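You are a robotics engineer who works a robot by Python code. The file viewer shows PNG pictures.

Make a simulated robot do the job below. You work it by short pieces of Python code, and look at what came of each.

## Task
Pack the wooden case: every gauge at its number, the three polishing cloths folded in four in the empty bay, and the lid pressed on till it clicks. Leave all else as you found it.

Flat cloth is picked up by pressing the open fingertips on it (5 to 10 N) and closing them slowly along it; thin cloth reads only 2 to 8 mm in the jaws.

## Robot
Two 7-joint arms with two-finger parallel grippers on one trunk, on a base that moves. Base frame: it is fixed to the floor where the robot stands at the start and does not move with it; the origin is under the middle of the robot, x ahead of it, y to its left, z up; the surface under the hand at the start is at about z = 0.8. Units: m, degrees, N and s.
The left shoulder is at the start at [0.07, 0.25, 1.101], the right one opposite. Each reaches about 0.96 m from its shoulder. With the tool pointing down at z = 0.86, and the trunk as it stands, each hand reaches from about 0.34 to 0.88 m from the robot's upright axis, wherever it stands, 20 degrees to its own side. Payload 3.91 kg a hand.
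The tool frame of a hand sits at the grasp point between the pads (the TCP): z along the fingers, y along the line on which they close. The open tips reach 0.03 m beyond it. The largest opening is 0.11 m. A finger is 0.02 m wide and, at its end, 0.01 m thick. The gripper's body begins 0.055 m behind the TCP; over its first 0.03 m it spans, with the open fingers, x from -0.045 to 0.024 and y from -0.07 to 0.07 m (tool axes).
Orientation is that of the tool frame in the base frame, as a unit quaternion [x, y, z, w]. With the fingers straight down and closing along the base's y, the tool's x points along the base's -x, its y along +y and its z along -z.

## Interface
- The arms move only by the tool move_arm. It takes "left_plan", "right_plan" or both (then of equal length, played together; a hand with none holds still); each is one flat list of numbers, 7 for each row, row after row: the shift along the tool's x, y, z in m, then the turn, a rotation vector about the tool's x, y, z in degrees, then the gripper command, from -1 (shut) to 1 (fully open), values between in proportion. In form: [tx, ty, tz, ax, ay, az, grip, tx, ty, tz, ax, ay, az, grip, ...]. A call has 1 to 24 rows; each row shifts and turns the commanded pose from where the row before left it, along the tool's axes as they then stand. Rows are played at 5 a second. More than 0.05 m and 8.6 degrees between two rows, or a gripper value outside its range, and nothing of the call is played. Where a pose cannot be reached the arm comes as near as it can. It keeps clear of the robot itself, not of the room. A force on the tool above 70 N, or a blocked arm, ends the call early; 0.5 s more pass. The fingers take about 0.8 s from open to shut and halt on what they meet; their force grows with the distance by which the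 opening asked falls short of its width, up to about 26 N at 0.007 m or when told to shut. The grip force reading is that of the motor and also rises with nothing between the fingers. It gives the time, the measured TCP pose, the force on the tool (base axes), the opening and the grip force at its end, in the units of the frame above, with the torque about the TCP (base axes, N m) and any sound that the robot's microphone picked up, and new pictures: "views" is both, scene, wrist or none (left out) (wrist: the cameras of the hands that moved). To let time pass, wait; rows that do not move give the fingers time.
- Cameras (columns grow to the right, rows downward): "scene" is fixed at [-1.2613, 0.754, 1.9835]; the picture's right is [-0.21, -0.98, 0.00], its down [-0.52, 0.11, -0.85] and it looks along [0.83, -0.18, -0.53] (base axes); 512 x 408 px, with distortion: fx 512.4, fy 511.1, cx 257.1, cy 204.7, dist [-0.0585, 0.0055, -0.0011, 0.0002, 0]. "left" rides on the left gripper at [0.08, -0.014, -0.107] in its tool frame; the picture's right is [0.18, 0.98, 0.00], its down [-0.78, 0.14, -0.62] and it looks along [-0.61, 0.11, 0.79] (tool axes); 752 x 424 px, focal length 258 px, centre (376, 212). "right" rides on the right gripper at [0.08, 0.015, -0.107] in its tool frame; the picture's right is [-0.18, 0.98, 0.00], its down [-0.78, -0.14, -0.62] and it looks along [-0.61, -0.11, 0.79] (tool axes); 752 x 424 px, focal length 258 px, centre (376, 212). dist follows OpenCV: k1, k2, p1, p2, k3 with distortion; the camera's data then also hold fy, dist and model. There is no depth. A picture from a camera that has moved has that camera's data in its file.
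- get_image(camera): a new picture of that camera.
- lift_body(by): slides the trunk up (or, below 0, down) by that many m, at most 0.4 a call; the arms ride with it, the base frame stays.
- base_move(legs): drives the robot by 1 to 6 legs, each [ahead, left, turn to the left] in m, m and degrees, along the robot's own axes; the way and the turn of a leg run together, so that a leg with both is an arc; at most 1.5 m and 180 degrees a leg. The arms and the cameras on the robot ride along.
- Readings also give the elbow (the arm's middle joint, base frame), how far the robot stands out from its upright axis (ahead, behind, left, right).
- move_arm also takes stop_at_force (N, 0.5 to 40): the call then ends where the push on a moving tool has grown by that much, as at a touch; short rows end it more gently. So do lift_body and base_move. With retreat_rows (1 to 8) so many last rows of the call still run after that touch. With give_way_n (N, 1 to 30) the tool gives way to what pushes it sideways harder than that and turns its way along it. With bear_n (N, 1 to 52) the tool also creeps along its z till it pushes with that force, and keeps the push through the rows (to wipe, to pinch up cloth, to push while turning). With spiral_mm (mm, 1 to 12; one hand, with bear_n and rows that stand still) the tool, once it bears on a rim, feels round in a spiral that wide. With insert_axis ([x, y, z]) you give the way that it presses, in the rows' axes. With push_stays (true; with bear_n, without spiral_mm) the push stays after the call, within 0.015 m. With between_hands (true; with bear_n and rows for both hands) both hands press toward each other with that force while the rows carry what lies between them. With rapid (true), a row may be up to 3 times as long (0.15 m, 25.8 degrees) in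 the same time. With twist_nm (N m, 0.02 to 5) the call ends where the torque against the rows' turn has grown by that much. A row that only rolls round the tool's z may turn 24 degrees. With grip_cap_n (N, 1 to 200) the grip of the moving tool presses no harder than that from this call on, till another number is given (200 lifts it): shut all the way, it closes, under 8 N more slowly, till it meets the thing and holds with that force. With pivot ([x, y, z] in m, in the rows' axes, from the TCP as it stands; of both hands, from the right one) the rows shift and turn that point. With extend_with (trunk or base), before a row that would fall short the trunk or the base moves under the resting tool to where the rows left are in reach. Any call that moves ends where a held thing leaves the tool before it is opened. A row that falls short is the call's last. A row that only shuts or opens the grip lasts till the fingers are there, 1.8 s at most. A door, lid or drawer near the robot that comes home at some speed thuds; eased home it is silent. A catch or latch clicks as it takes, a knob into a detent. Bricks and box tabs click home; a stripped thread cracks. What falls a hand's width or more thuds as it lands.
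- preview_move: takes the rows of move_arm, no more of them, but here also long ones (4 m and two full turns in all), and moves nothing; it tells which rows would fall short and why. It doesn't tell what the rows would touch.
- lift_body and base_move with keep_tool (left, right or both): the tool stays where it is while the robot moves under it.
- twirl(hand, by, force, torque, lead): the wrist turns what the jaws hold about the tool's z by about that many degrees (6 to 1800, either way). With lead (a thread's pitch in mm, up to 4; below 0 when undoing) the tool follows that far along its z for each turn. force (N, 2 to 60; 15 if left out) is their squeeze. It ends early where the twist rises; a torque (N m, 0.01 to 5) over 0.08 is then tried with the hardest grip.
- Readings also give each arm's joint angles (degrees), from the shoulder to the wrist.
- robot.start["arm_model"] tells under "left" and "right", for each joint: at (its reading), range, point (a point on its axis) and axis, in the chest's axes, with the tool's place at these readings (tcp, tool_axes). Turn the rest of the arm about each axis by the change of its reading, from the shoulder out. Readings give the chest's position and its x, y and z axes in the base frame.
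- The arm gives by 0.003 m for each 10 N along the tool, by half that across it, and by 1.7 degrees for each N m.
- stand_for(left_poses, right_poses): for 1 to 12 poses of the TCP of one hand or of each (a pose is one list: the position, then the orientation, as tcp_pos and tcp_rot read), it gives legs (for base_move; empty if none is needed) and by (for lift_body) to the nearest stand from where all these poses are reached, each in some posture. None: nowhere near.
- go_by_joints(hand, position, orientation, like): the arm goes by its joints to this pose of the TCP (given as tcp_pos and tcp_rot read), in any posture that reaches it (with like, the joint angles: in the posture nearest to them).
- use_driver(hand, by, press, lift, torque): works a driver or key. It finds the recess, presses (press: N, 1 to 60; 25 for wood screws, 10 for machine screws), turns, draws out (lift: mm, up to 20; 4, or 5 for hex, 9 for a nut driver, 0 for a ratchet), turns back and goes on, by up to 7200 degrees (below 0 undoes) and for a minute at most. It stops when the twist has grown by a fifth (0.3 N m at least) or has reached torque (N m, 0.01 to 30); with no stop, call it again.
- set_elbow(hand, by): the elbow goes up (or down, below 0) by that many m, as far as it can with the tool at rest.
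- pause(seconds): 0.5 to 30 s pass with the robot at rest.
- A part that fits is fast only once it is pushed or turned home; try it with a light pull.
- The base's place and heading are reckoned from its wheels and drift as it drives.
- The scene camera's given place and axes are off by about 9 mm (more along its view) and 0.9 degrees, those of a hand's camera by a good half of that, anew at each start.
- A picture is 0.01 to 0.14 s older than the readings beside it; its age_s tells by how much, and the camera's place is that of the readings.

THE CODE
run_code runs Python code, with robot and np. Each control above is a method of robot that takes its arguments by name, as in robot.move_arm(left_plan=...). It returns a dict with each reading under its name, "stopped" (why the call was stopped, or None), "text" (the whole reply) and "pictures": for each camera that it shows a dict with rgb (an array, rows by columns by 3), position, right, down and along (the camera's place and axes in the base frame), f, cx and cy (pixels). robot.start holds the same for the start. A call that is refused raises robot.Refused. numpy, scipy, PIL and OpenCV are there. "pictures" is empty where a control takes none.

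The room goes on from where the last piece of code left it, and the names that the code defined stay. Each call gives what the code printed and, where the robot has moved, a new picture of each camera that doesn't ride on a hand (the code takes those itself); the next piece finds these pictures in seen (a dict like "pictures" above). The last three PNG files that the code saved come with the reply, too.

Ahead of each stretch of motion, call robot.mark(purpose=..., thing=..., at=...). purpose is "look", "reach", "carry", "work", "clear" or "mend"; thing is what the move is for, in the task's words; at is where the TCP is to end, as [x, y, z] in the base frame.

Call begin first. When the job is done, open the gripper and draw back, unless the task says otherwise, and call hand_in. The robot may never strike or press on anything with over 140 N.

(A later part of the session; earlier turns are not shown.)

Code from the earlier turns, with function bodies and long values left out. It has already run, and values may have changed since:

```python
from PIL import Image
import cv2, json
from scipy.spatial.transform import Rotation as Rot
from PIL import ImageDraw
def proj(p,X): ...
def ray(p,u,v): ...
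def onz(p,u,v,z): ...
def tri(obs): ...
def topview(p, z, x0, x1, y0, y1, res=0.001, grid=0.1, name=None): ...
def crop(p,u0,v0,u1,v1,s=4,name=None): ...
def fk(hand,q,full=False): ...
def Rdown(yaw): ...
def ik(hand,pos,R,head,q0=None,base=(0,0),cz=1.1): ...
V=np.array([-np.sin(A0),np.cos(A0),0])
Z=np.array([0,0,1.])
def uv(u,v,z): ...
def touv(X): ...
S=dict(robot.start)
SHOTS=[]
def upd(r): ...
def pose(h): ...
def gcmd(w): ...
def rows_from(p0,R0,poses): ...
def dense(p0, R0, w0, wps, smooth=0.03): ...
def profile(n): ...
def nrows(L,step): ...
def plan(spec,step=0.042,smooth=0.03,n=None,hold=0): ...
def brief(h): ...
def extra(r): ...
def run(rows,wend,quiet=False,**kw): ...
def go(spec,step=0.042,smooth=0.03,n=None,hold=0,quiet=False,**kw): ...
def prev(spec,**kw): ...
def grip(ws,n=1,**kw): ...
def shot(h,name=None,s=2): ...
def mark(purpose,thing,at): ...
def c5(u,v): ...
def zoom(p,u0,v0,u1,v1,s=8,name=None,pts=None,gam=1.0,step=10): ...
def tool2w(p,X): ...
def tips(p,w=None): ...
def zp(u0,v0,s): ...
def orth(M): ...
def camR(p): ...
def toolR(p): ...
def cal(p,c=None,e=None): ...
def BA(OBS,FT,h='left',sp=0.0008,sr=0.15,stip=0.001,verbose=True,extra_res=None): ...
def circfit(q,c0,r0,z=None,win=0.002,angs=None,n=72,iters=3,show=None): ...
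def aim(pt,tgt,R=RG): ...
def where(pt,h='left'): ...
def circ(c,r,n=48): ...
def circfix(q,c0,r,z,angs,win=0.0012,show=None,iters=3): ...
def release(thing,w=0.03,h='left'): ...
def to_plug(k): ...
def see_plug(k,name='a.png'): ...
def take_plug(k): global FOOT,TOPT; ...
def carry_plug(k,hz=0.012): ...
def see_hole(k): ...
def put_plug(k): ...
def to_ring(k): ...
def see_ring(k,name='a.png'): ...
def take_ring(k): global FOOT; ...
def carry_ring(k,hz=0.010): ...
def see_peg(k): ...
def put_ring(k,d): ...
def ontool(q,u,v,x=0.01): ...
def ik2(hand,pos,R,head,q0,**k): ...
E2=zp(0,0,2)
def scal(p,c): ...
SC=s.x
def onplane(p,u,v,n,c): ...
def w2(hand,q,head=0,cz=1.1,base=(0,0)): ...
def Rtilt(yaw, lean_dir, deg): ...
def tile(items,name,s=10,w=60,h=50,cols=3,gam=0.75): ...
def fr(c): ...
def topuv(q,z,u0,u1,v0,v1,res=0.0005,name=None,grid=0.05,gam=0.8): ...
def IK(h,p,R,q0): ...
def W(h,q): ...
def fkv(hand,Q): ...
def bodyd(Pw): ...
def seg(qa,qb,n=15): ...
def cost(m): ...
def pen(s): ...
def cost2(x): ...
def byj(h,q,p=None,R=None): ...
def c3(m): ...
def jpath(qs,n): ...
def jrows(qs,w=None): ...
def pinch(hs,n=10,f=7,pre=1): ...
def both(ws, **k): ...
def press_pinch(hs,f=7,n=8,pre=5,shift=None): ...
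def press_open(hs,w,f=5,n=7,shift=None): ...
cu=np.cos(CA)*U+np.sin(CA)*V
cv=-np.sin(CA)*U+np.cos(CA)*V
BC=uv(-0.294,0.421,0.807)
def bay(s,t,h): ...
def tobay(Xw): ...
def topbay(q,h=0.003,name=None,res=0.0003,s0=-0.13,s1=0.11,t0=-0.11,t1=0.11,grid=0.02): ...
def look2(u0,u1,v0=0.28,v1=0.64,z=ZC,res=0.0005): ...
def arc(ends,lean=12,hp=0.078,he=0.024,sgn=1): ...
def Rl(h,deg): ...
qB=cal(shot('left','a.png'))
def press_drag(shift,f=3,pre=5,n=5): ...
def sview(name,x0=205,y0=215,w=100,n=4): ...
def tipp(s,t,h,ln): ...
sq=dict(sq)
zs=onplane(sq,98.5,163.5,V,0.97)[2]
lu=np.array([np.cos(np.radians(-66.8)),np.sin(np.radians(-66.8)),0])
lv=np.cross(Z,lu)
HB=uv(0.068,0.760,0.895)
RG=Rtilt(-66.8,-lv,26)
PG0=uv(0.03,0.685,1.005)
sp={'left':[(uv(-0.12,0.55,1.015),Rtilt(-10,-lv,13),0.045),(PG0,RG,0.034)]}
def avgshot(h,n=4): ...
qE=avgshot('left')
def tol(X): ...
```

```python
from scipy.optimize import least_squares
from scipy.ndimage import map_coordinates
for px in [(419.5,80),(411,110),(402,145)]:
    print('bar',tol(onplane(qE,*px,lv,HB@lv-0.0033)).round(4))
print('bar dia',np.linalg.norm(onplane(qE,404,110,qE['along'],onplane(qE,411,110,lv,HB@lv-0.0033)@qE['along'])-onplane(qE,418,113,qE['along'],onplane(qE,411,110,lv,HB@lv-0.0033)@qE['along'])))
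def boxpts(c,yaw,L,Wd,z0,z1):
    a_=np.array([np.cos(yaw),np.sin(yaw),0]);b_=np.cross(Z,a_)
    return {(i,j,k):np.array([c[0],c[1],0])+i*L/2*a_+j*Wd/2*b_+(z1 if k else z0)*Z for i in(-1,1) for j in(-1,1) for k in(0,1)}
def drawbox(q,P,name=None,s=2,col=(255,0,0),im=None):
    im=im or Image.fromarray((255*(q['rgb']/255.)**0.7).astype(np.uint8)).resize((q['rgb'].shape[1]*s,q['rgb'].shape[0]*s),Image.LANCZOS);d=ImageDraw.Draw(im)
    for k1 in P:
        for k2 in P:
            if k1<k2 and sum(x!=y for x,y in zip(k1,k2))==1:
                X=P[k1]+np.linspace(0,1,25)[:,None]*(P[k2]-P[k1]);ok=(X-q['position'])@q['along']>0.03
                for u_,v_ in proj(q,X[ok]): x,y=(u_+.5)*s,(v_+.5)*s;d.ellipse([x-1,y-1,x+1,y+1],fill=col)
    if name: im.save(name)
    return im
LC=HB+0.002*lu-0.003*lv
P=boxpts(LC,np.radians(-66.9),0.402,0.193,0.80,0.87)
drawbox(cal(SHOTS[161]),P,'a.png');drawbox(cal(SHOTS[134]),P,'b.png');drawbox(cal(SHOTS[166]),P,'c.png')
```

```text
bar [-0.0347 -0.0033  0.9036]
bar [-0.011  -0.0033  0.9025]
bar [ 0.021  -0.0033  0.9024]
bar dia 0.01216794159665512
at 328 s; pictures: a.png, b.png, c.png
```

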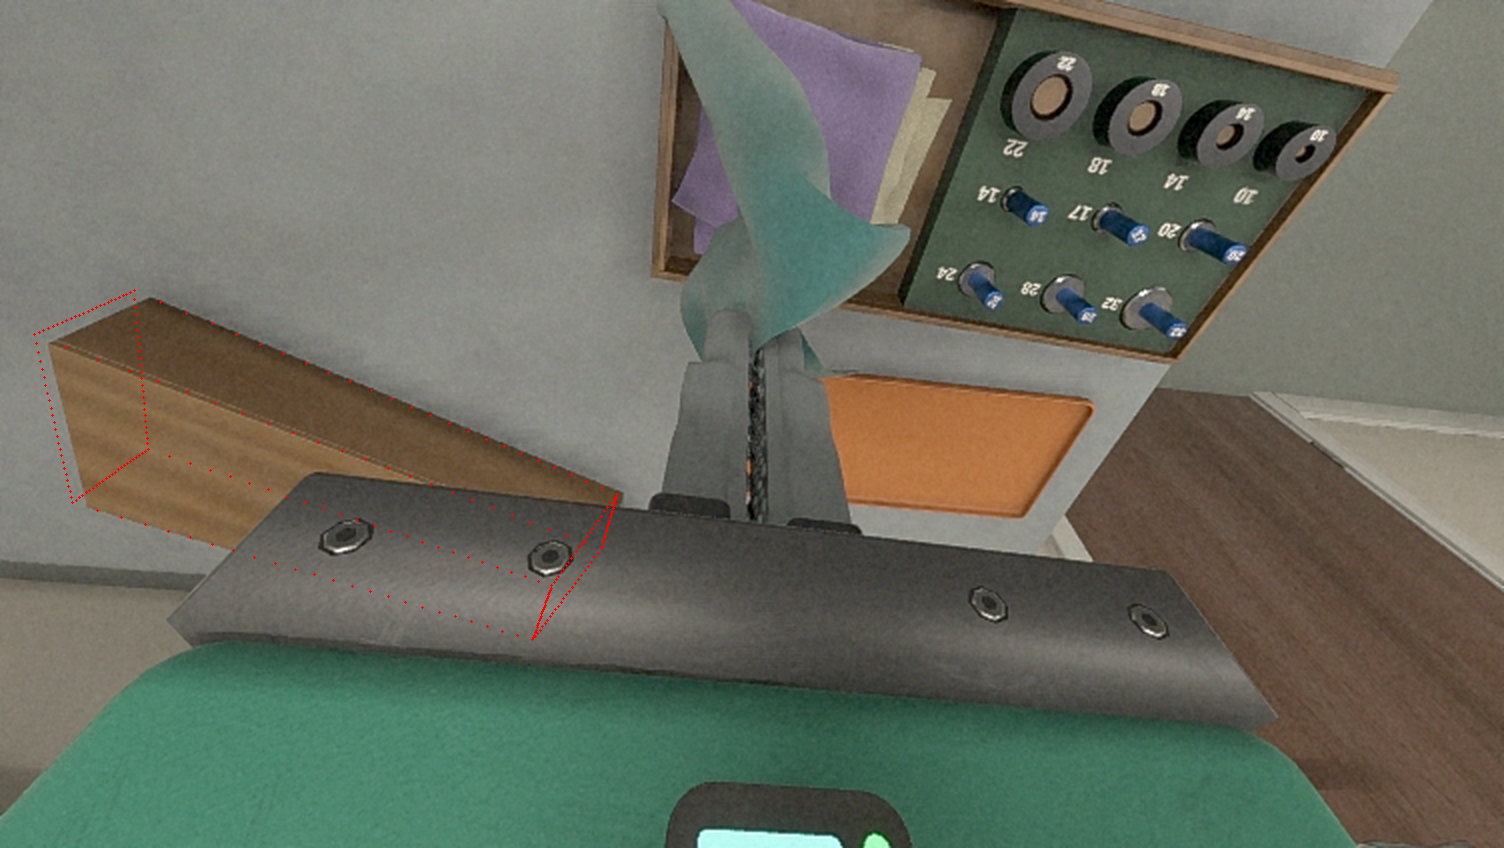

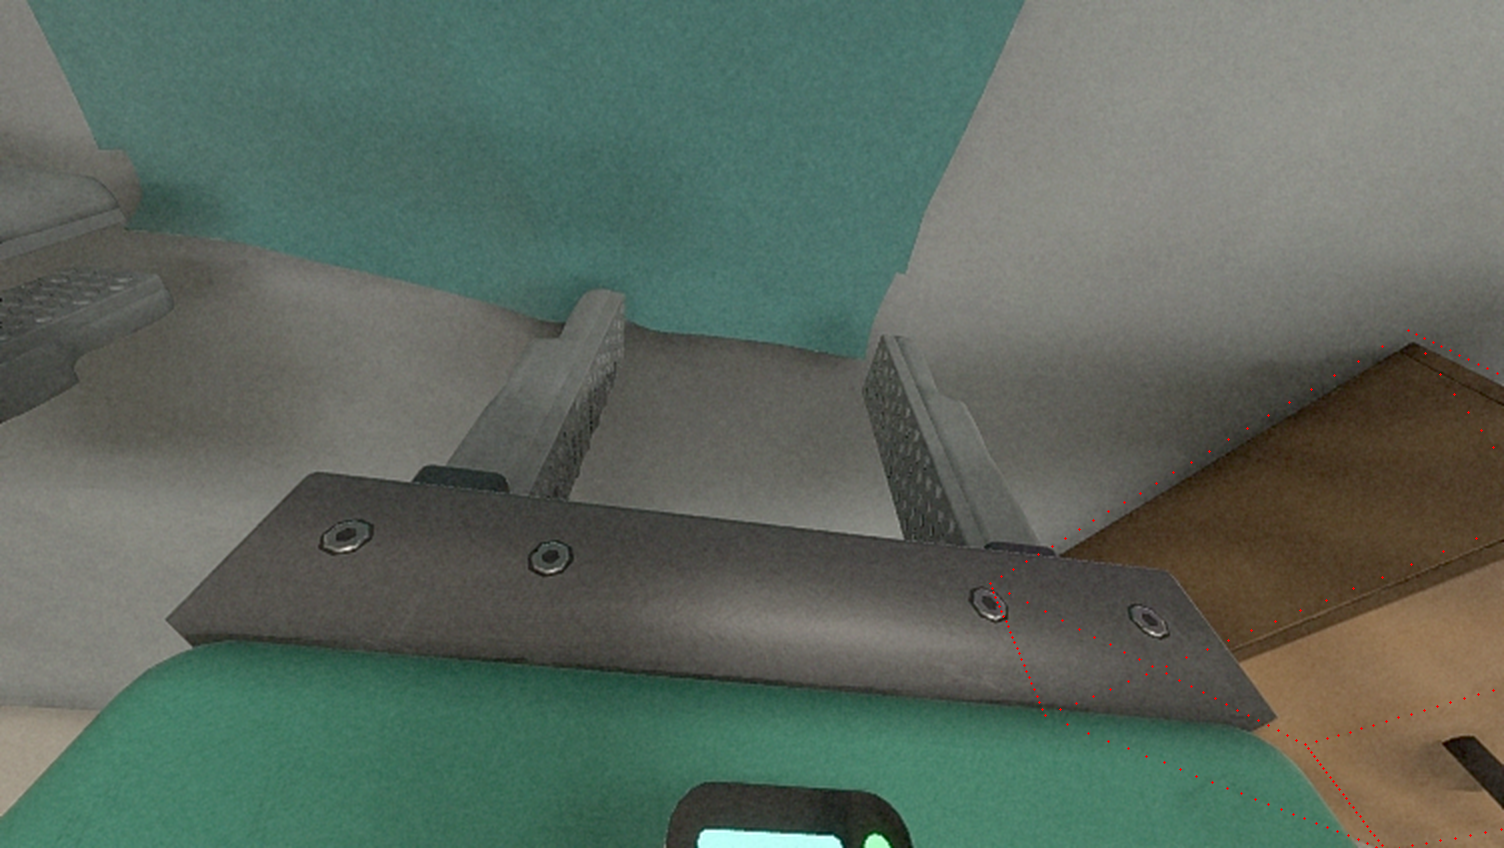

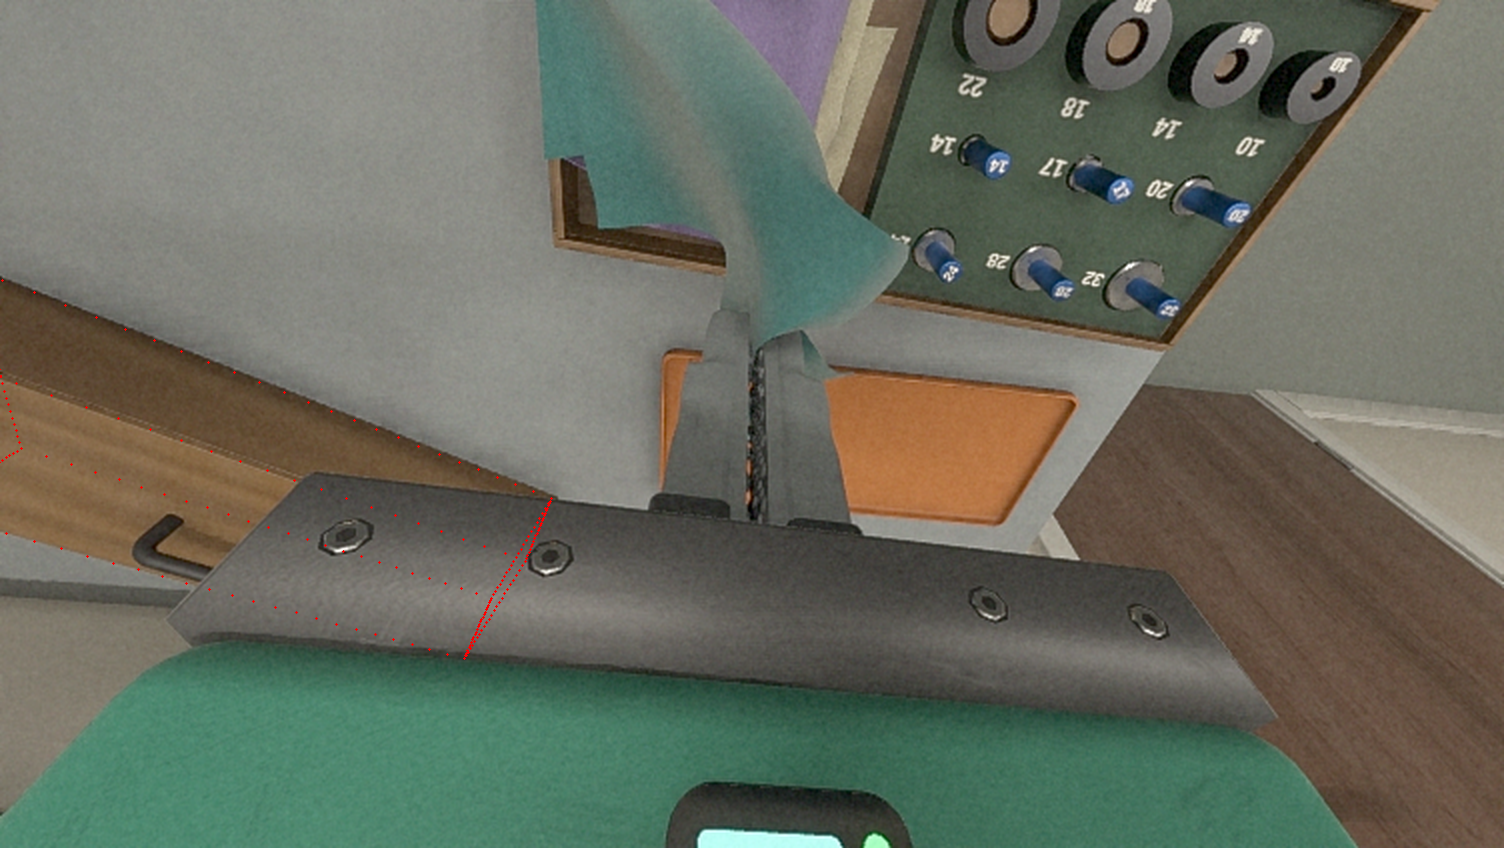

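```python
BAR=HB+0.002*lu-0.0033*lv;BAR[2]=0.9025
PG=BAR-0.012*RG[:,2]
RC=Rtilt(-43.4,-cv,26)
CC=BC-0.1055*cu;CC[2]=0
print(robot.preview_move(left_plan=[float(x) for x in rows_from(*pose('left'),[(PG-0.05*RG[:,2],RG,0.034),(PG,RG,0.034),(PG+0.02*Z,RG,0),(uv(-0.05,0.62,0.98),Rtilt(-58,-lv,26),0),(CC+0.06*cv-0.005*cv+1.01*Z,RC,0),(CC-0.005*cv+0.94*Z,RC,0)]).ravel()])['text'])
go({'left':[(PG-0.085*RG[:,2],RG,0.034),(PG-0.04*RG[:,2],RG,0.034)]},step=0.025,smooth=0.02)
print(touv(np.array(S['left_elbow'])))
qF=avgshot('left')
for nm,pts in [('x',[])]: pass
P=boxpts(LC,np.radians(-66.9),0.40,0.193,0.80,0.87)
im=drawbox(qF,P);d=ImageDraw.Draw(im)
for X in [BAR+k*lu for k in np.linspace(-0.035,0.035,8)]+[BAR+k*lu-0.0325*Z for k in(-0.0457,0.0457)]:
    u_,v_=proj(qF,X[None])[0];x,y=(u_+.5)*2,(v_+.5)*2;d.ellipse([x-2,y-2,x+2,y+2],fill=(0,255,0))
im.save('a.png')
```

```text
every row is in reach
   > left joints allow a turn about the tool's z of: [120.0, -220.0]
left t=329.3 xyz [0.5177 0.5259 0.9501] uv [0.0585 0.7356 0.9501] yaw -67.0 zax [ 0.4    0.174 -0.9  ] open 0.0352 gf 0.1 F [0.1, 0.2, -0.2] T [-0.03, 0.0, -0.02] q [-59.0, 138.1, 33.4, 94.0, 93.3, -35.0, -47.2] stopped: None
[-0.2244  0.4604  1.3209]
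at 329 s; pictures: scene, a.png
```

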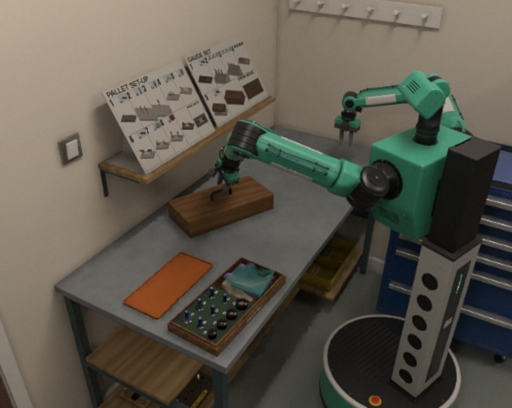

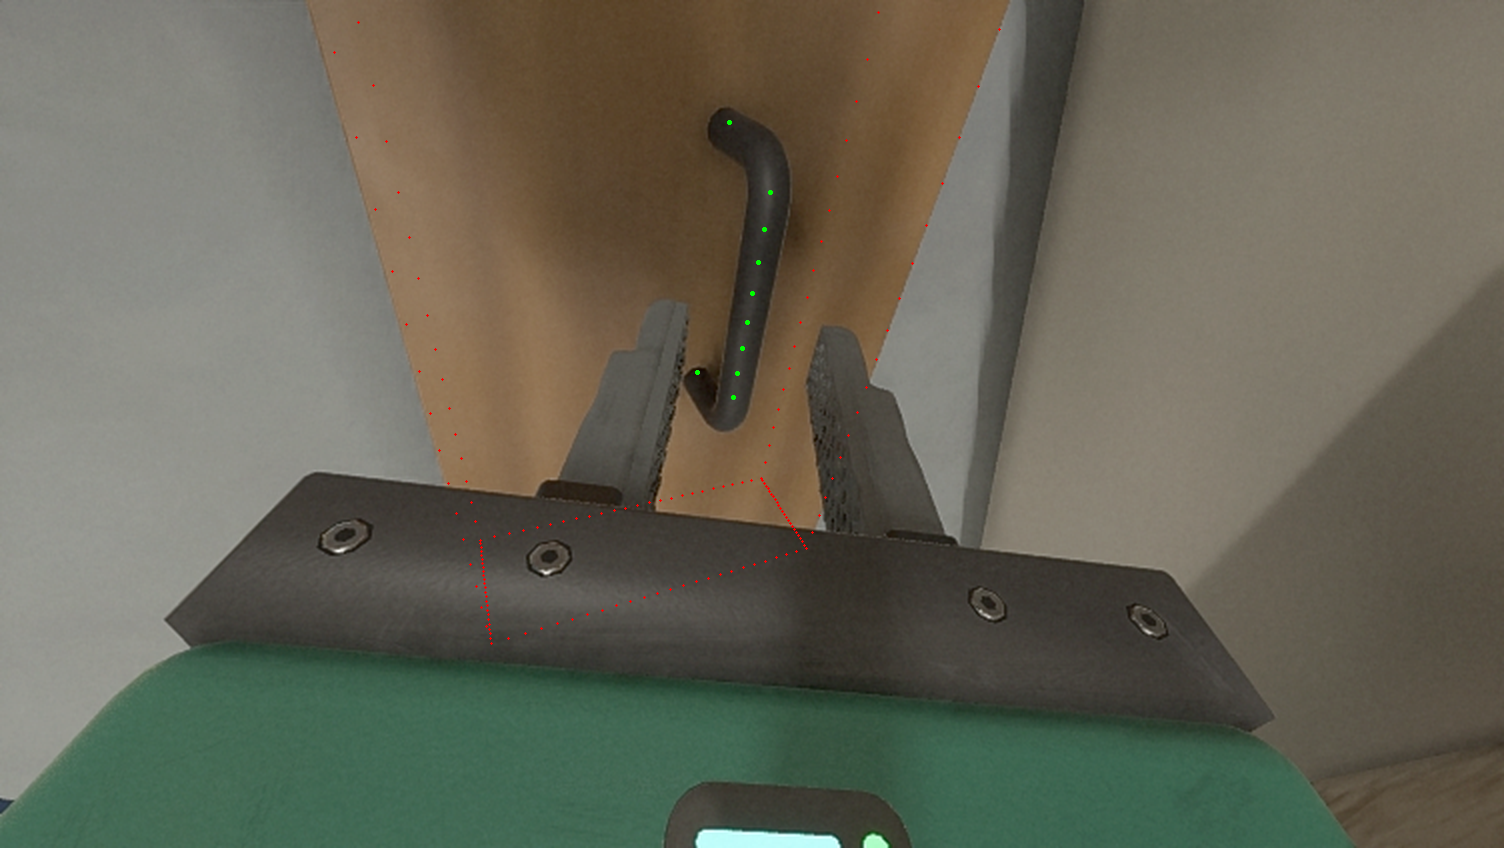

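```python
f1,_=tri([(qE,402.3,57.8),(qF,*E2(726,128))]);f2,_=tri([(qE,382,155.3),(qF,*E2(695,380))]);print(tol(f1).round(4),tol(f2).round(4))
PG=BAR+0.0015*lu-0.012*RG[:,2]
go({'left':[(PG,RG,0.032)]},step=0.016,quiet=True)
F0=np.array(S['left_wrist_force']);T0_=np.array(S['left_wrist_torque'])
grip({'left':0.0})
qG=avgshot('left')
mark('carry','lid',CC+0.94*Z)
go({'left':[(PG+0.022*Z-0.008*lv,RG,0)]},step=0.012,hold=2)
print(np.array(S['left_wrist_force'])-F0,np.array(S['left_wrist_torque'])-T0_)
qH=avgshot('left')
drawbox(qG,P,'a.png')
Image.fromarray(qH['rgb']).resize((1504,848),Image.LANCZOS).save('b.png')
sview('c.png',160,150,130)
```

```text
[-0.045  -0.0106  0.8837] [ 0.0406 -0.0109  0.8843]
   > left_mean force: [-0.57, 0.59, 1.36]
   > right_mean force: [0.1, 0.14, 0.0]
   > left joints allow a turn about the tool's z of: [120.0, -220.0]
left t=331.1 xyz [0.5338 0.5317 0.9127] uv [0.0671 0.7504 0.9127] yaw -67.0 zax [ 0.404  0.169 -0.899] open 0.0116 gf 26.2 F [-0.3, -1.3, 0.1] T [-0.06, 0.03, -0.06] q [-64.6, 140.5, 34.1, 89.4, 92.9, -31.7, -47.2] stopped: None
   > left_mean force: [-0.23, 0.18, -5.21]
   > right_mean force: [-0.15, 0.39, 0.1]
   > left joints allow a turn about the tool's z of: [120.0, -220.0]
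left t=332.4 xyz [0.5265 0.5296 0.9344] uv [0.0629 0.7441 0.9344] yaw -66.9 zax [ 0.404  0.17  -0.899] open 0.0116 gf 26.5 F [0.1, 0.3, -5.4] T [-0.06, 0.01, -0.02] q [-61.6, 139.1, 34.0, 91.8, 93.5, -33.6, -47.6] stopped: None
[ 1.5 -1.  -7.4] [-0.07 -0.08  0.01]
at 332 s; pictures: scene, a.png, b.png, c.png
```

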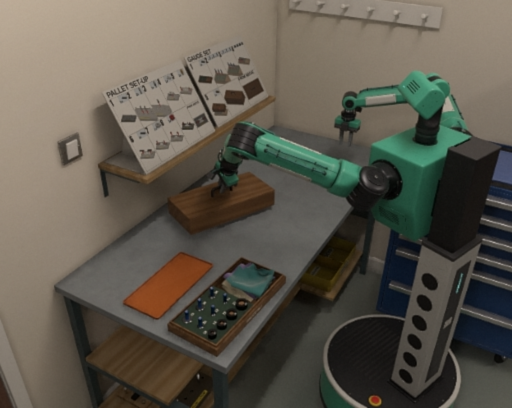

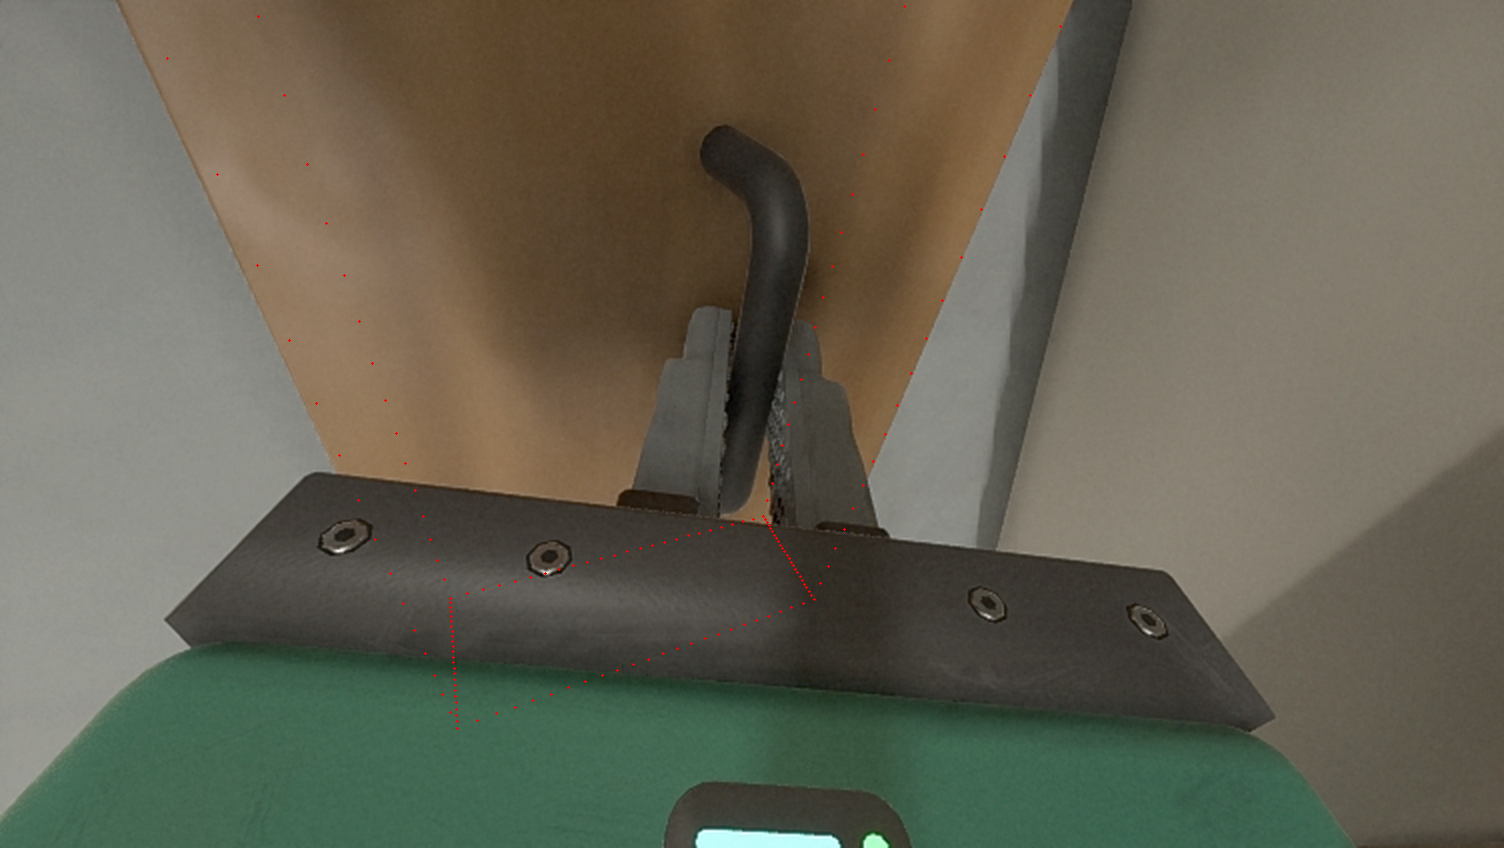

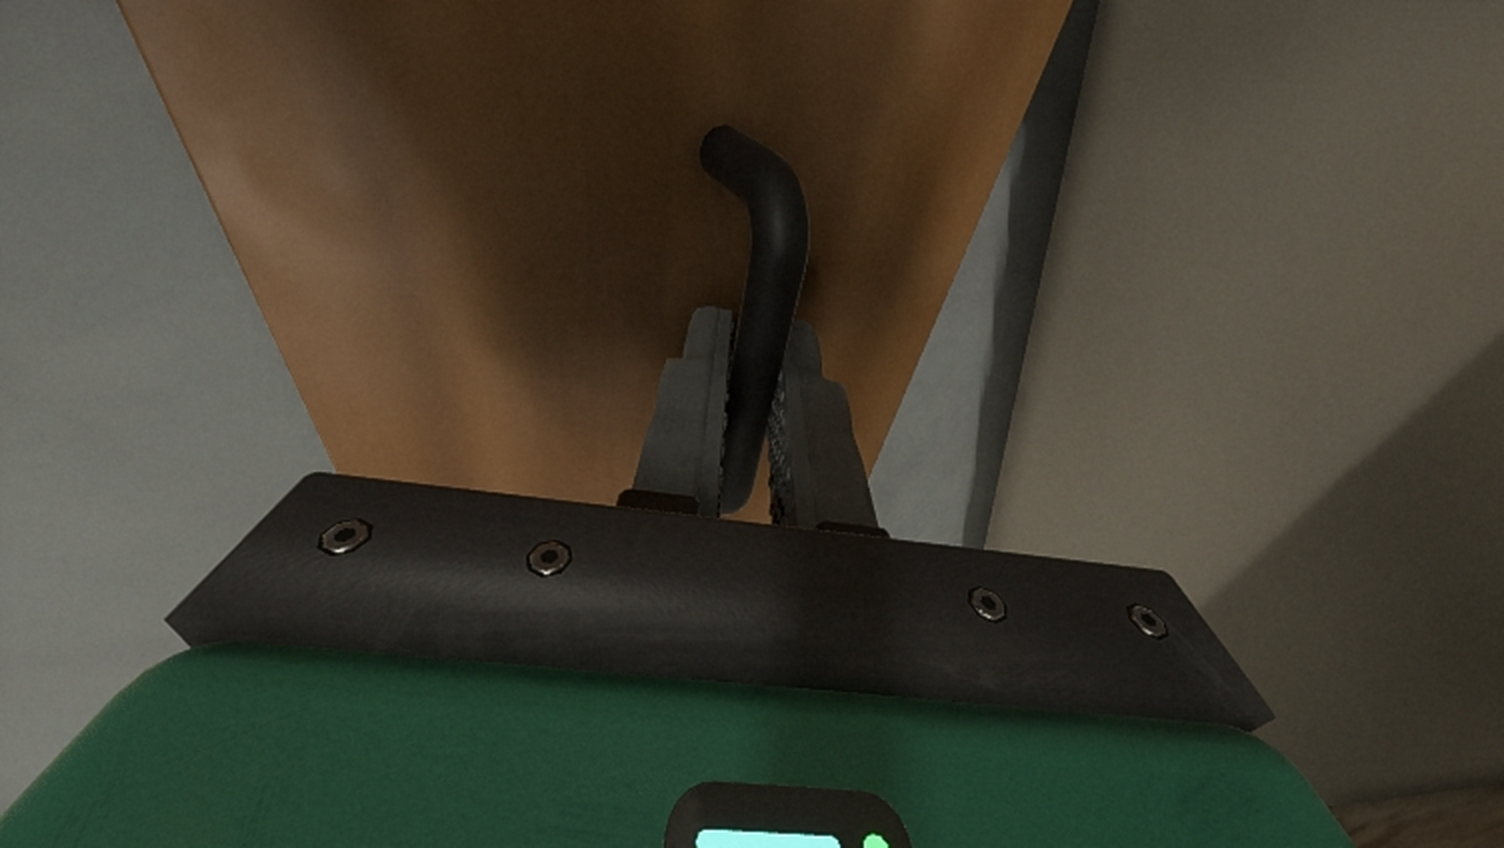

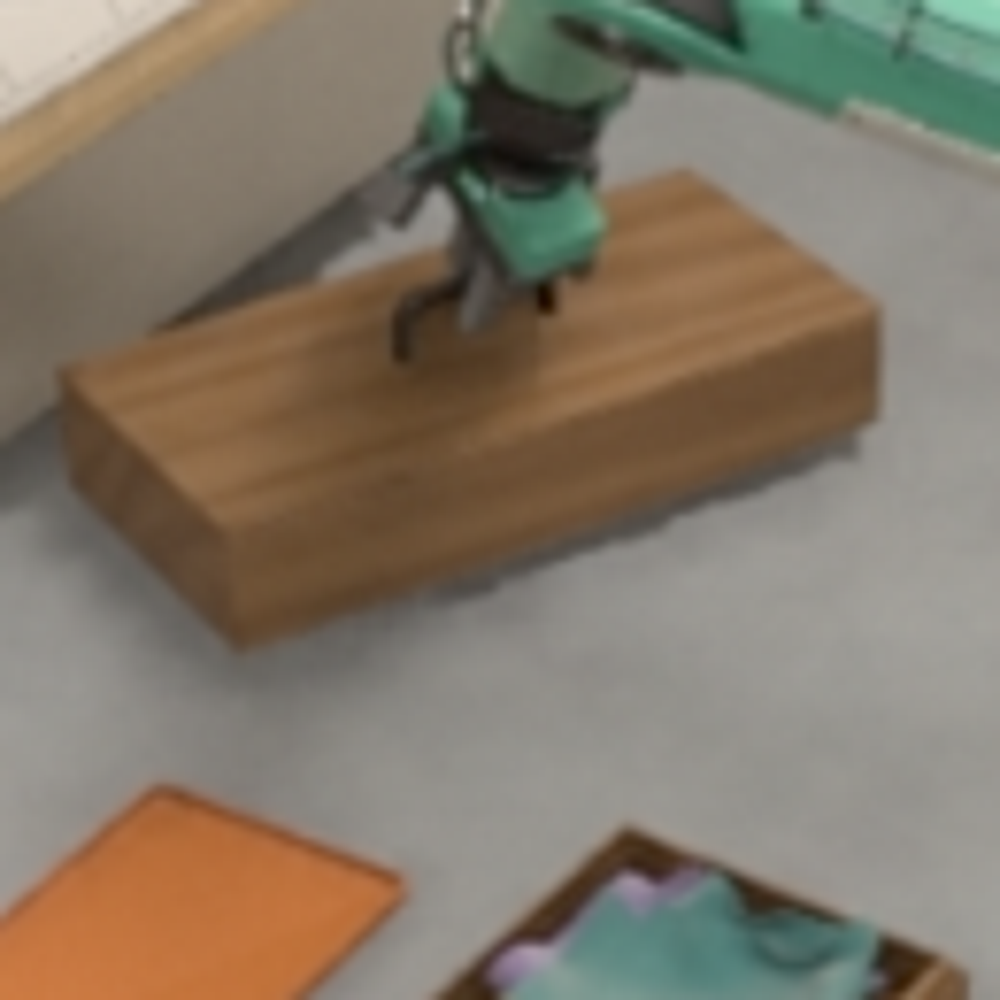

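```python
Pg,Rg=qG['tp'],qG['tR']
print(touv(Pg),Rot.from_matrix(Rg@RG.T).as_rotvec(degrees=True))
rot=Rot.from_euler('z',23.4,degrees=True).as_matrix()
RC=rot@RG
PV=CC+0.07*cv-0.005*cv+1.0*Z
sp={'left':[(uv(0.02,0.675,0.965),Rtilt(-63,-Rot.from_euler('z',3.8,degrees=True).apply(lv),26),0),(uv(-0.17,0.555,1.003),Rtilt(-50,-Rot.from_euler('z',16.8,degrees=True).apply(lv),26),0),(PV,RC,0)]}
prev(sp,step=0.03,smooth=0.04,hold=2)
go(sp,step=0.03,smooth=0.04,hold=2)
print(touv(np.array(S['left_elbow'])))
qI=avgshot('left')
Image.fromarray(qI['rgb']).resize((1504,848),Image.LANCZOS).save('a.png')
sview('c.png',150,220,140)
```

```text
[0.0671 0.7504 0.9127] [-0.0112 -0.0091 -0.1528]
every row is in reach
   > left_mean force: [0.07, 0.31, -5.57]
   > right_mean force: [-0.09, 0.35, 0.28]
   > left joints allow a turn about the tool's z of: [90.0, -300.0]
left t=337.8 xyz [0.0137 0.6285 1.0003] uv [-0.3935  0.4903  1.0003] yaw -43.3 zax [ 0.298  0.324 -0.898] open 0.0116 gf 25.9 F [0.3, 0.4, -5.4] T [-0.08, 0.05, -0.01] q [35.7, 130.9, -69.8, 118.8, 104.5, -28.3, -79.5] stopped: None
[-0.4271  0.1     1.383 ]
at 338 s; pictures: scene, a.png, c.png
```

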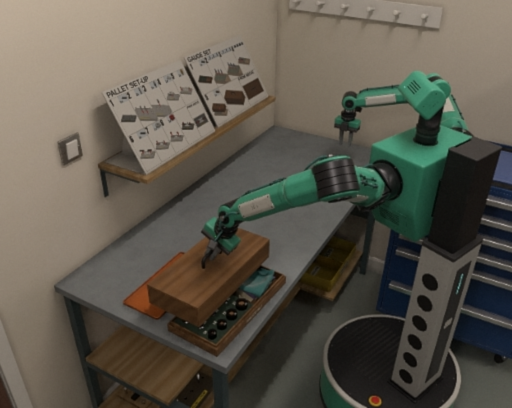

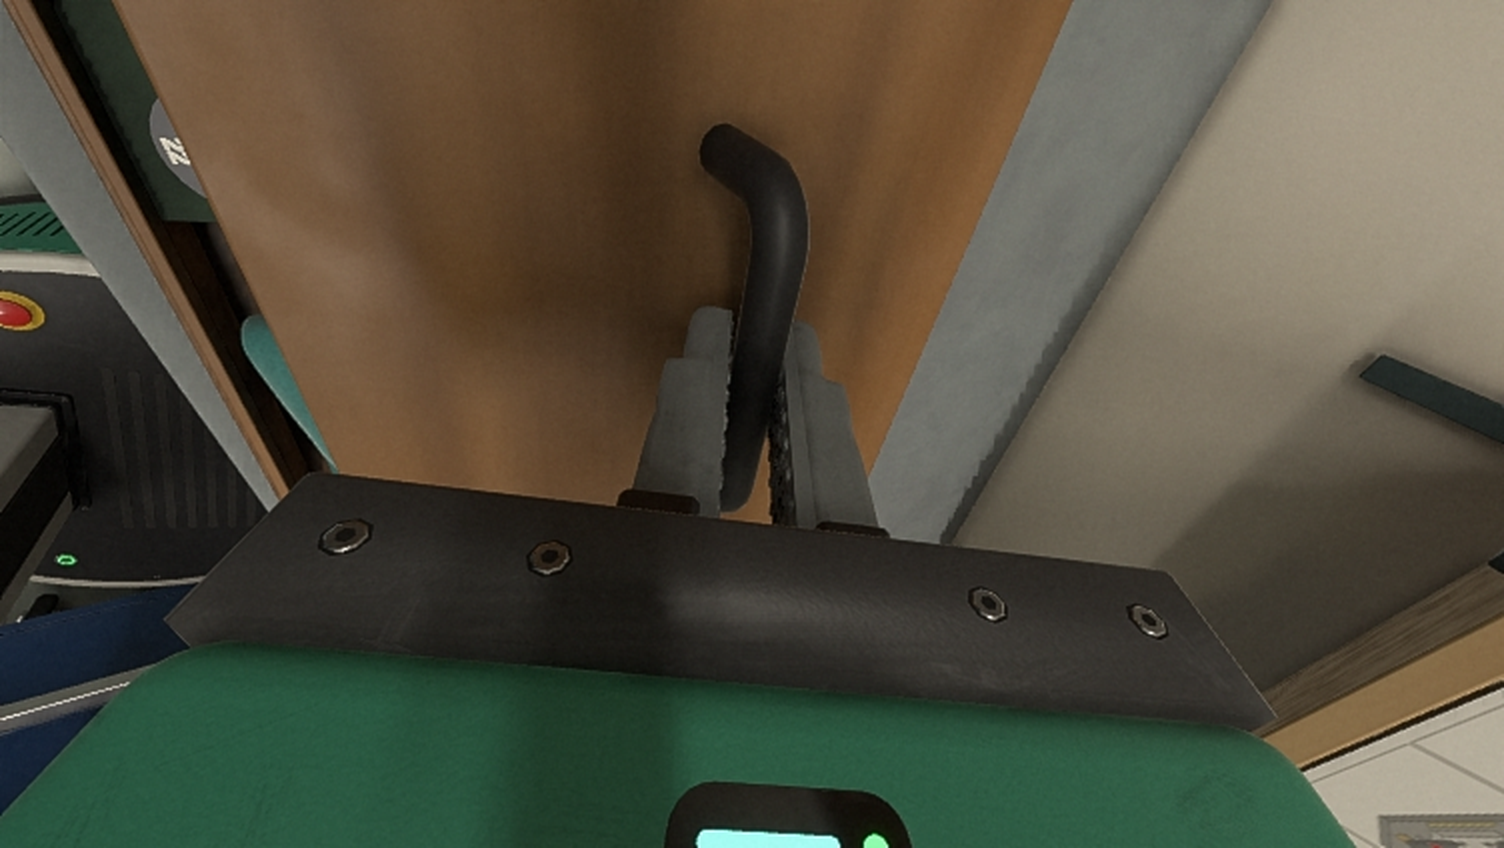

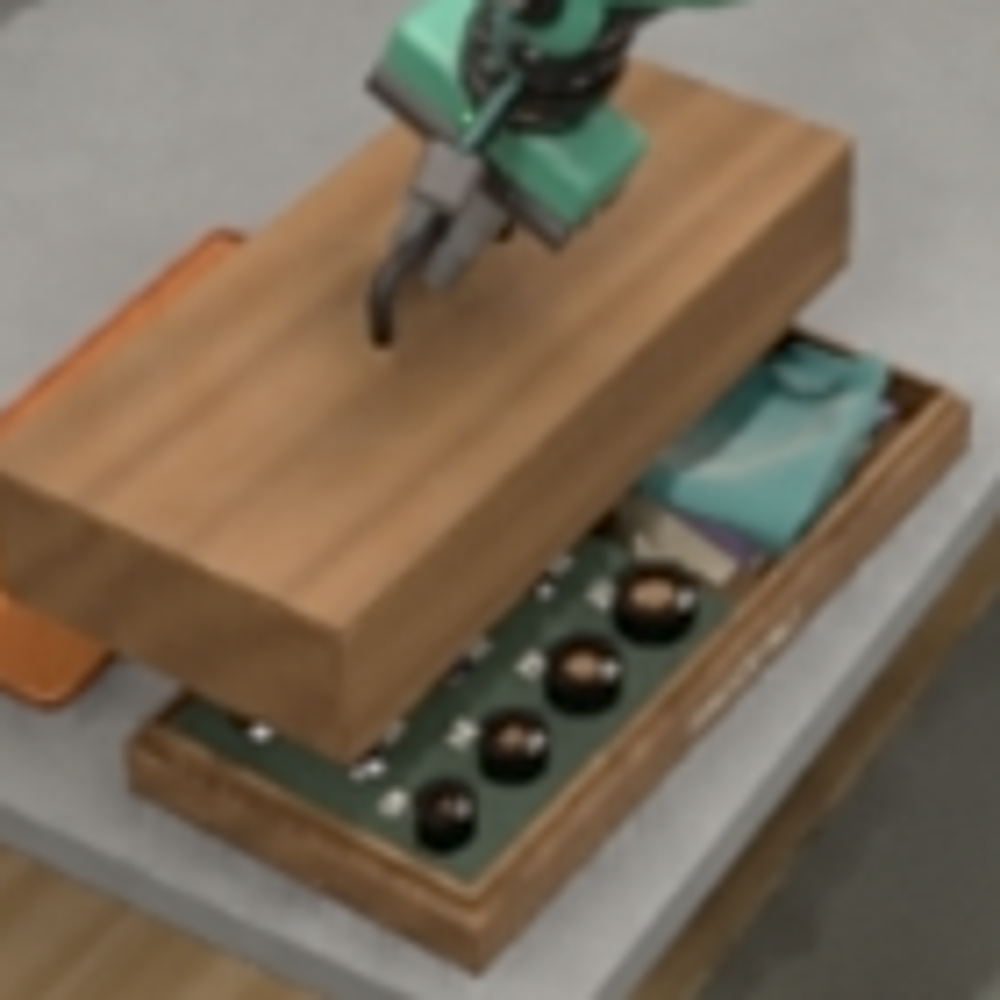

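```python
def edgepts(q,A,B,n=24,rad=2.5,f0=0.06,f1=0.94,sign=0,mask=None,minG=2.0):
    img=q['rgb'].astype(float);img=cv2.GaussianBlur(img,(0,0),0.6)
    fs=np.linspace(f0,f1,n);X=A+fs[:,None]*(B-A)
    ok=(X-q['position'])@q['along']>0.03;X=X[ok];fs=fs[ok]
    if len(X)==0: return []
    p=proj(q,X);p2=proj(q,X+1e-3*(B-A));out=[];ts=np.arange(-rad-1,rad+1.01,0.1)
    for f,a_,b_ in zip(fs,p,p2):
        t=(b_-a_)/np.linalg.norm(b_-a_);nr=np.array([-t[1],t[0]])
        if not(5<a_[0]<img.shape[1]-5 and 4<a_[1]<img.shape[0]-5):continue
        if mask is not None and not mask(a_):continue
        prof=0
        for w in(-1.5,-0.75,0,0.75,1.5):
            xy=a_+w*t+ts[:,None]*nr
            prof=prof+np.stack([map_coordinates(img[...,c],[xy[:,1],xy[:,0]],order=1,mode='nearest') for c in range(3)],1)/5
        g=(prof[10:]-prof[:-10]);tc=ts[5:-5]
        m=np.linalg.norm(g,axis=1) if sign==0 else sign*g.sum(1)/np.sqrt(3)
        m=np.convolve(m,np.ones(5)/5,'same');k=5+np.argmax(m[5:-5])
        if m[k]<minG or k<=5 or k>=len(m)-6:continue
        out.append(a_+tc[k]*nr)
    return out
def linres(q,A,B,pts):
    # distance in px (approx) of the rays to the 3D line
    r=[]
    nrm=np.cross(A-q['position'],B-q['position']);nrm/=np.linalg.norm(nrm)
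    for u_,v_ in pts:
        o,d=ray(q,u_,v_);r.append(d@nrm/np.linalg.norm(d)*q['f'])
    return r
sI=avgshot('scene',12)
def lidP(x,L,Wd): return boxpts(x[:2],x[2],L,Wd,x[3],x[3]+x[4])
# predicted lid from the grasp
Tg=lambda tp,tR,X: tp+tR@(Rg.T@(X-Pg))
LC0=HB+0.003*lu-0.003*lv;LC0[2]=0.8
LCp=Tg(qI['tp'],qI['tR'],LC0);print('pred lid centre',tobay(LCp).round(4))
Pc=boxpts(CC,np.radians(-43.4),0.40,0.192,0.80,0.829)
Pl_=boxpts(LCp,np.radians(-43.4),0.40,0.192,LCp[2],LCp[2]+0.07)
def zoombox(q,Ps,u0,v0,u1,v1,s,name):
    pts=[]
    for P in Ps:
        for k1 in P:
            for k2 in P:
                if k1<k2 and sum(x!=y for x,y in zip(k1,k2))==1:
                    X=P[k1]+np.linspace(0,1,14)[:,None]*(P[k2]-P[k1]);X=X[(X-q['position'])@q['along']>0.03]
                    if len(X): pts+=list(proj(q,X))
    return zoom(q,u0,v0,u1,v1,s,name,pts=pts,gam=0.7)
zoombox(sI,[Pc,Pl_],140,220,295,365,8,'a.png')
zoombox(qI,[Pc,Pl_],0,0,200,270,5,'b.png')
```

```text
pred lid centre [-0.1047  0.0693  0.0806]
at 338 s; pictures: a.png, b.png
```

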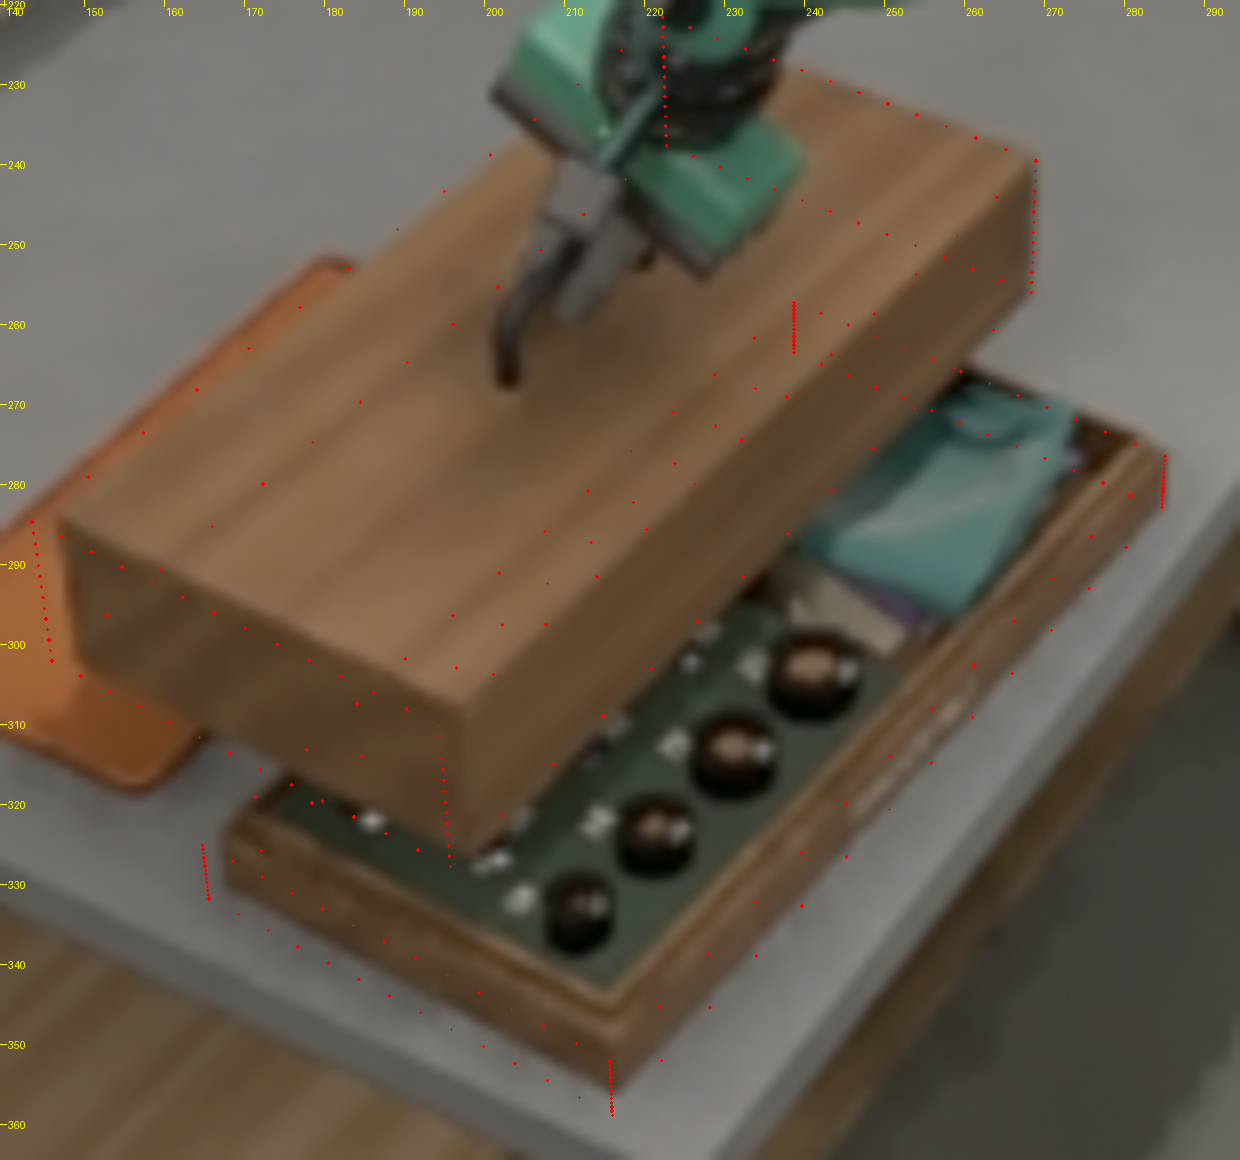

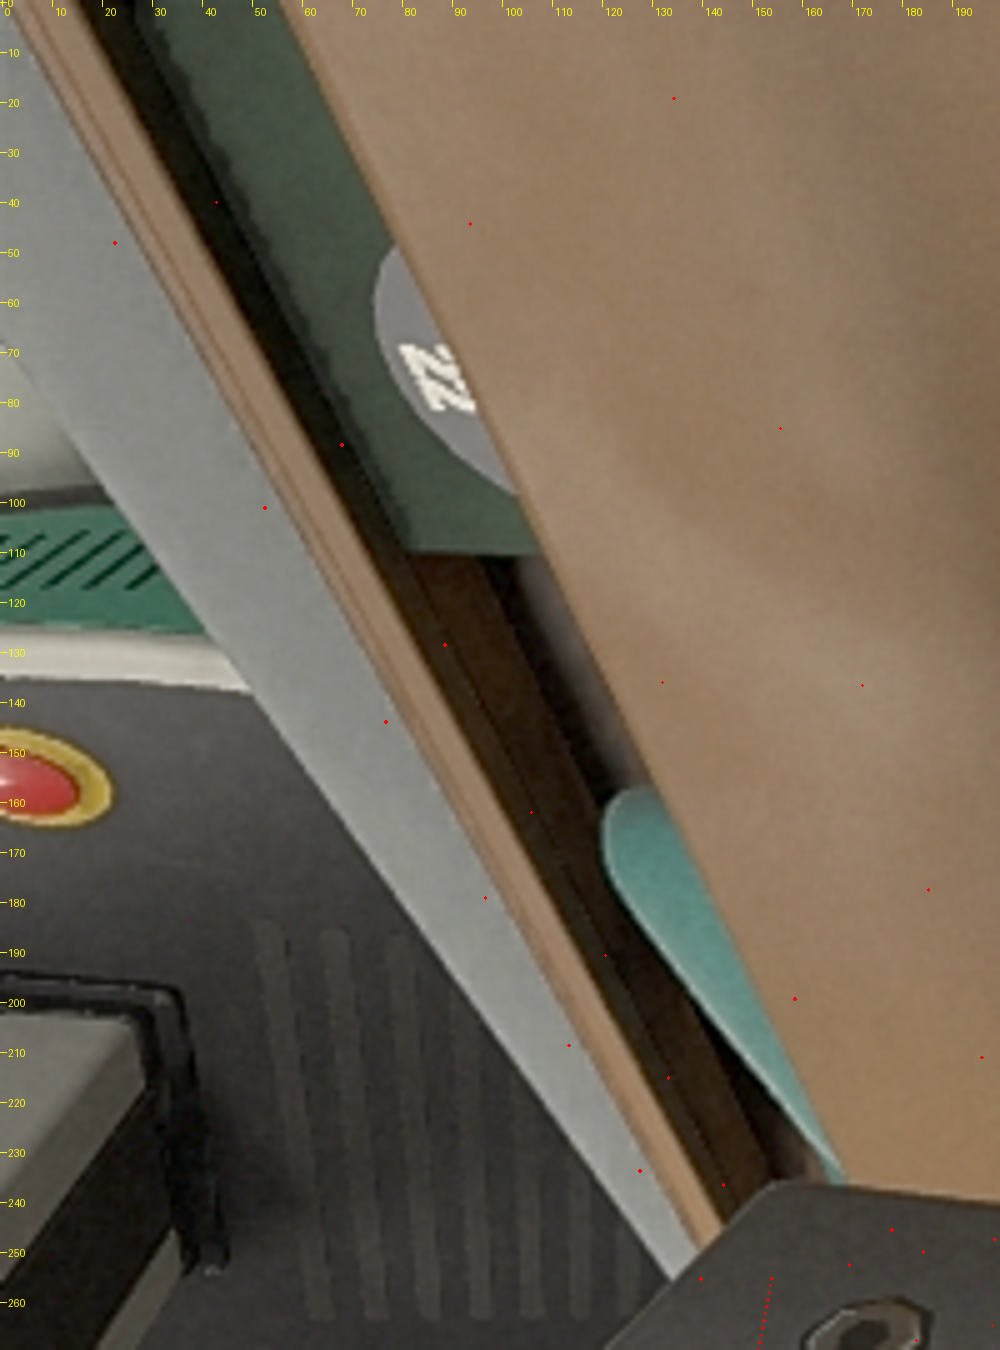

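```python
def cparts(x):
    # x: case s,t,yaw ; lid s,t,yaw,zb ; L,W,H
    c_=BC+x[0]*cu+x[1]*cv;l_=BC+x[3]*cu+x[4]*cv
    return boxpts(c_,np.radians(-43.4+x[2]),x[7],x[8],0.80,0.829),boxpts(l_,np.radians(-43.4+x[5]),x[7],x[8],x[6],x[6]+x[9])
# (box, corner a, corner b, f0, f1)
ED=[(0,(-1,-1,0),(1,-1,0),0.04,0.96),(0,(-1,-1,0),(-1,1,0),0.08,0.92),(0,(1,-1,0),(1,-1,1),0.35,0.65),(0,(-1,1,0),(-1,1,1),0.35,0.65),
    (1,(-1,1,1),(1,1,1),0.05,0.62),(1,(1,1,1),(1,-1,1),0.42,0.94),(1,(1,-1,0),(1,-1,1),0.15,0.85),(1,(-1,1,0),(-1,1,1),0.15,0.85),
    (1,(-1,-1,0),(1,-1,0),0.82,0.97),(1,(-1,-1,0),(1,-1,0),0.03,0.4),(1,(-1,-1,0),(-1,1,0),0.05,0.92),(1,(-1,-1,1),(1,-1,1),0.05,0.95),(1,(-1,-1,1),(-1,1,1),0.06,0.94)]
def fitscene(q,x,ED,free,its=(3,2,1.2),verbose=True):
    x=np.array(x,float)
    for rad in its:
        Ps=cparts(x);obs=[(e_,edgepts(q,Ps[e_[0]][e_[1]],Ps[e_[0]][e_[2]],n=24 if e_[1][2]==e_[2][2] else 6,rad=rad,f0=e_[3],f1=e_[4])) for e_ in ED]
        def res(y):
            xx=x.copy();xx[free]=y;Ps=cparts(xx);r=[]
            for e_,pts in obs: r+=linres(q,Ps[e_[0]][e_[1]],Ps[e_[0]][e_[2]],pts)
            return np.array(r)
        s_=least_squares(res,x[free],loss='soft_l1',f_scale=0.2,x_scale=1e-3);x[free]=s_.x
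    if verbose:
        Ps=cparts(x)
        for e_,pts in obs:
            r=np.array(linres(q,Ps[e_[0]][e_[1]],Ps[e_[0]][e_[2]],pts));print(e_[:3],len(r),np.round(np.median(r),2) if len(r) else None,np.round(r.std(),2) if len(r) else None)
        J=s_.jac;print('sd',np.round(np.sqrt(np.diag(np.linalg.pinv(J.T@J)))*0.3,4))
    return x
x0=[-0.101,0,0,-0.100,0.068,0,0.8876,0.392,0.188,0.07]
xs=fitscene(sI,x0,ED,[0,1,2,3,4,5,7,8,9]);print(xs.round(4))
zoombox(sI,cparts(xs),140,220,295,365,8,'a.png')
```

```text
(0, (-1, -1, 0), (1, -1, 0)) 24 -0.09 0.17
(0, (-1, -1, 0), (-1, 1, 0)) 24 -0.08 0.15
(0, (1, -1, 0), (1, -1, 1)) 6 0.38 0.0
(0, (-1, 1, 0), (-1, 1, 1)) 6 0.0 0.1
(1, (-1, 1, 1), (1, 1, 1)) 23 0.03 0.24
(1, (1, 1, 1), (1, -1, 1)) 24 0.0 0.1
(1, (1, -1, 0), (1, -1, 1)) 6 -0.23 0.23
(1, (-1, 1, 0), (-1, 1, 1)) 6 -0.27 0.14
(1, (-1, -1, 0), (1, -1, 0)) 23 0.0 0.17
(1, (-1, -1, 0), (1, -1, 0)) 17 -0.03 0.18
(1, (-1, -1, 0), (-1, 1, 0)) 22 -0.1 0.15
(1, (-1, -1, 1), (1, -1, 1)) 24 0.08 0.19
(1, (-1, -1, 1), (-1, 1, 1)) 24 0.13 0.18
sd [0.0004 0.0003 0.1336 0.0004 0.0003 0.0739 0.0005 0.0004 0.0004]
[-0.1016 -0.0008 -0.633  -0.1027  0.0645  0.4813  0.8876  0.3925  0.1882  0.074 ]
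at 338 s; pictures: a.png
```

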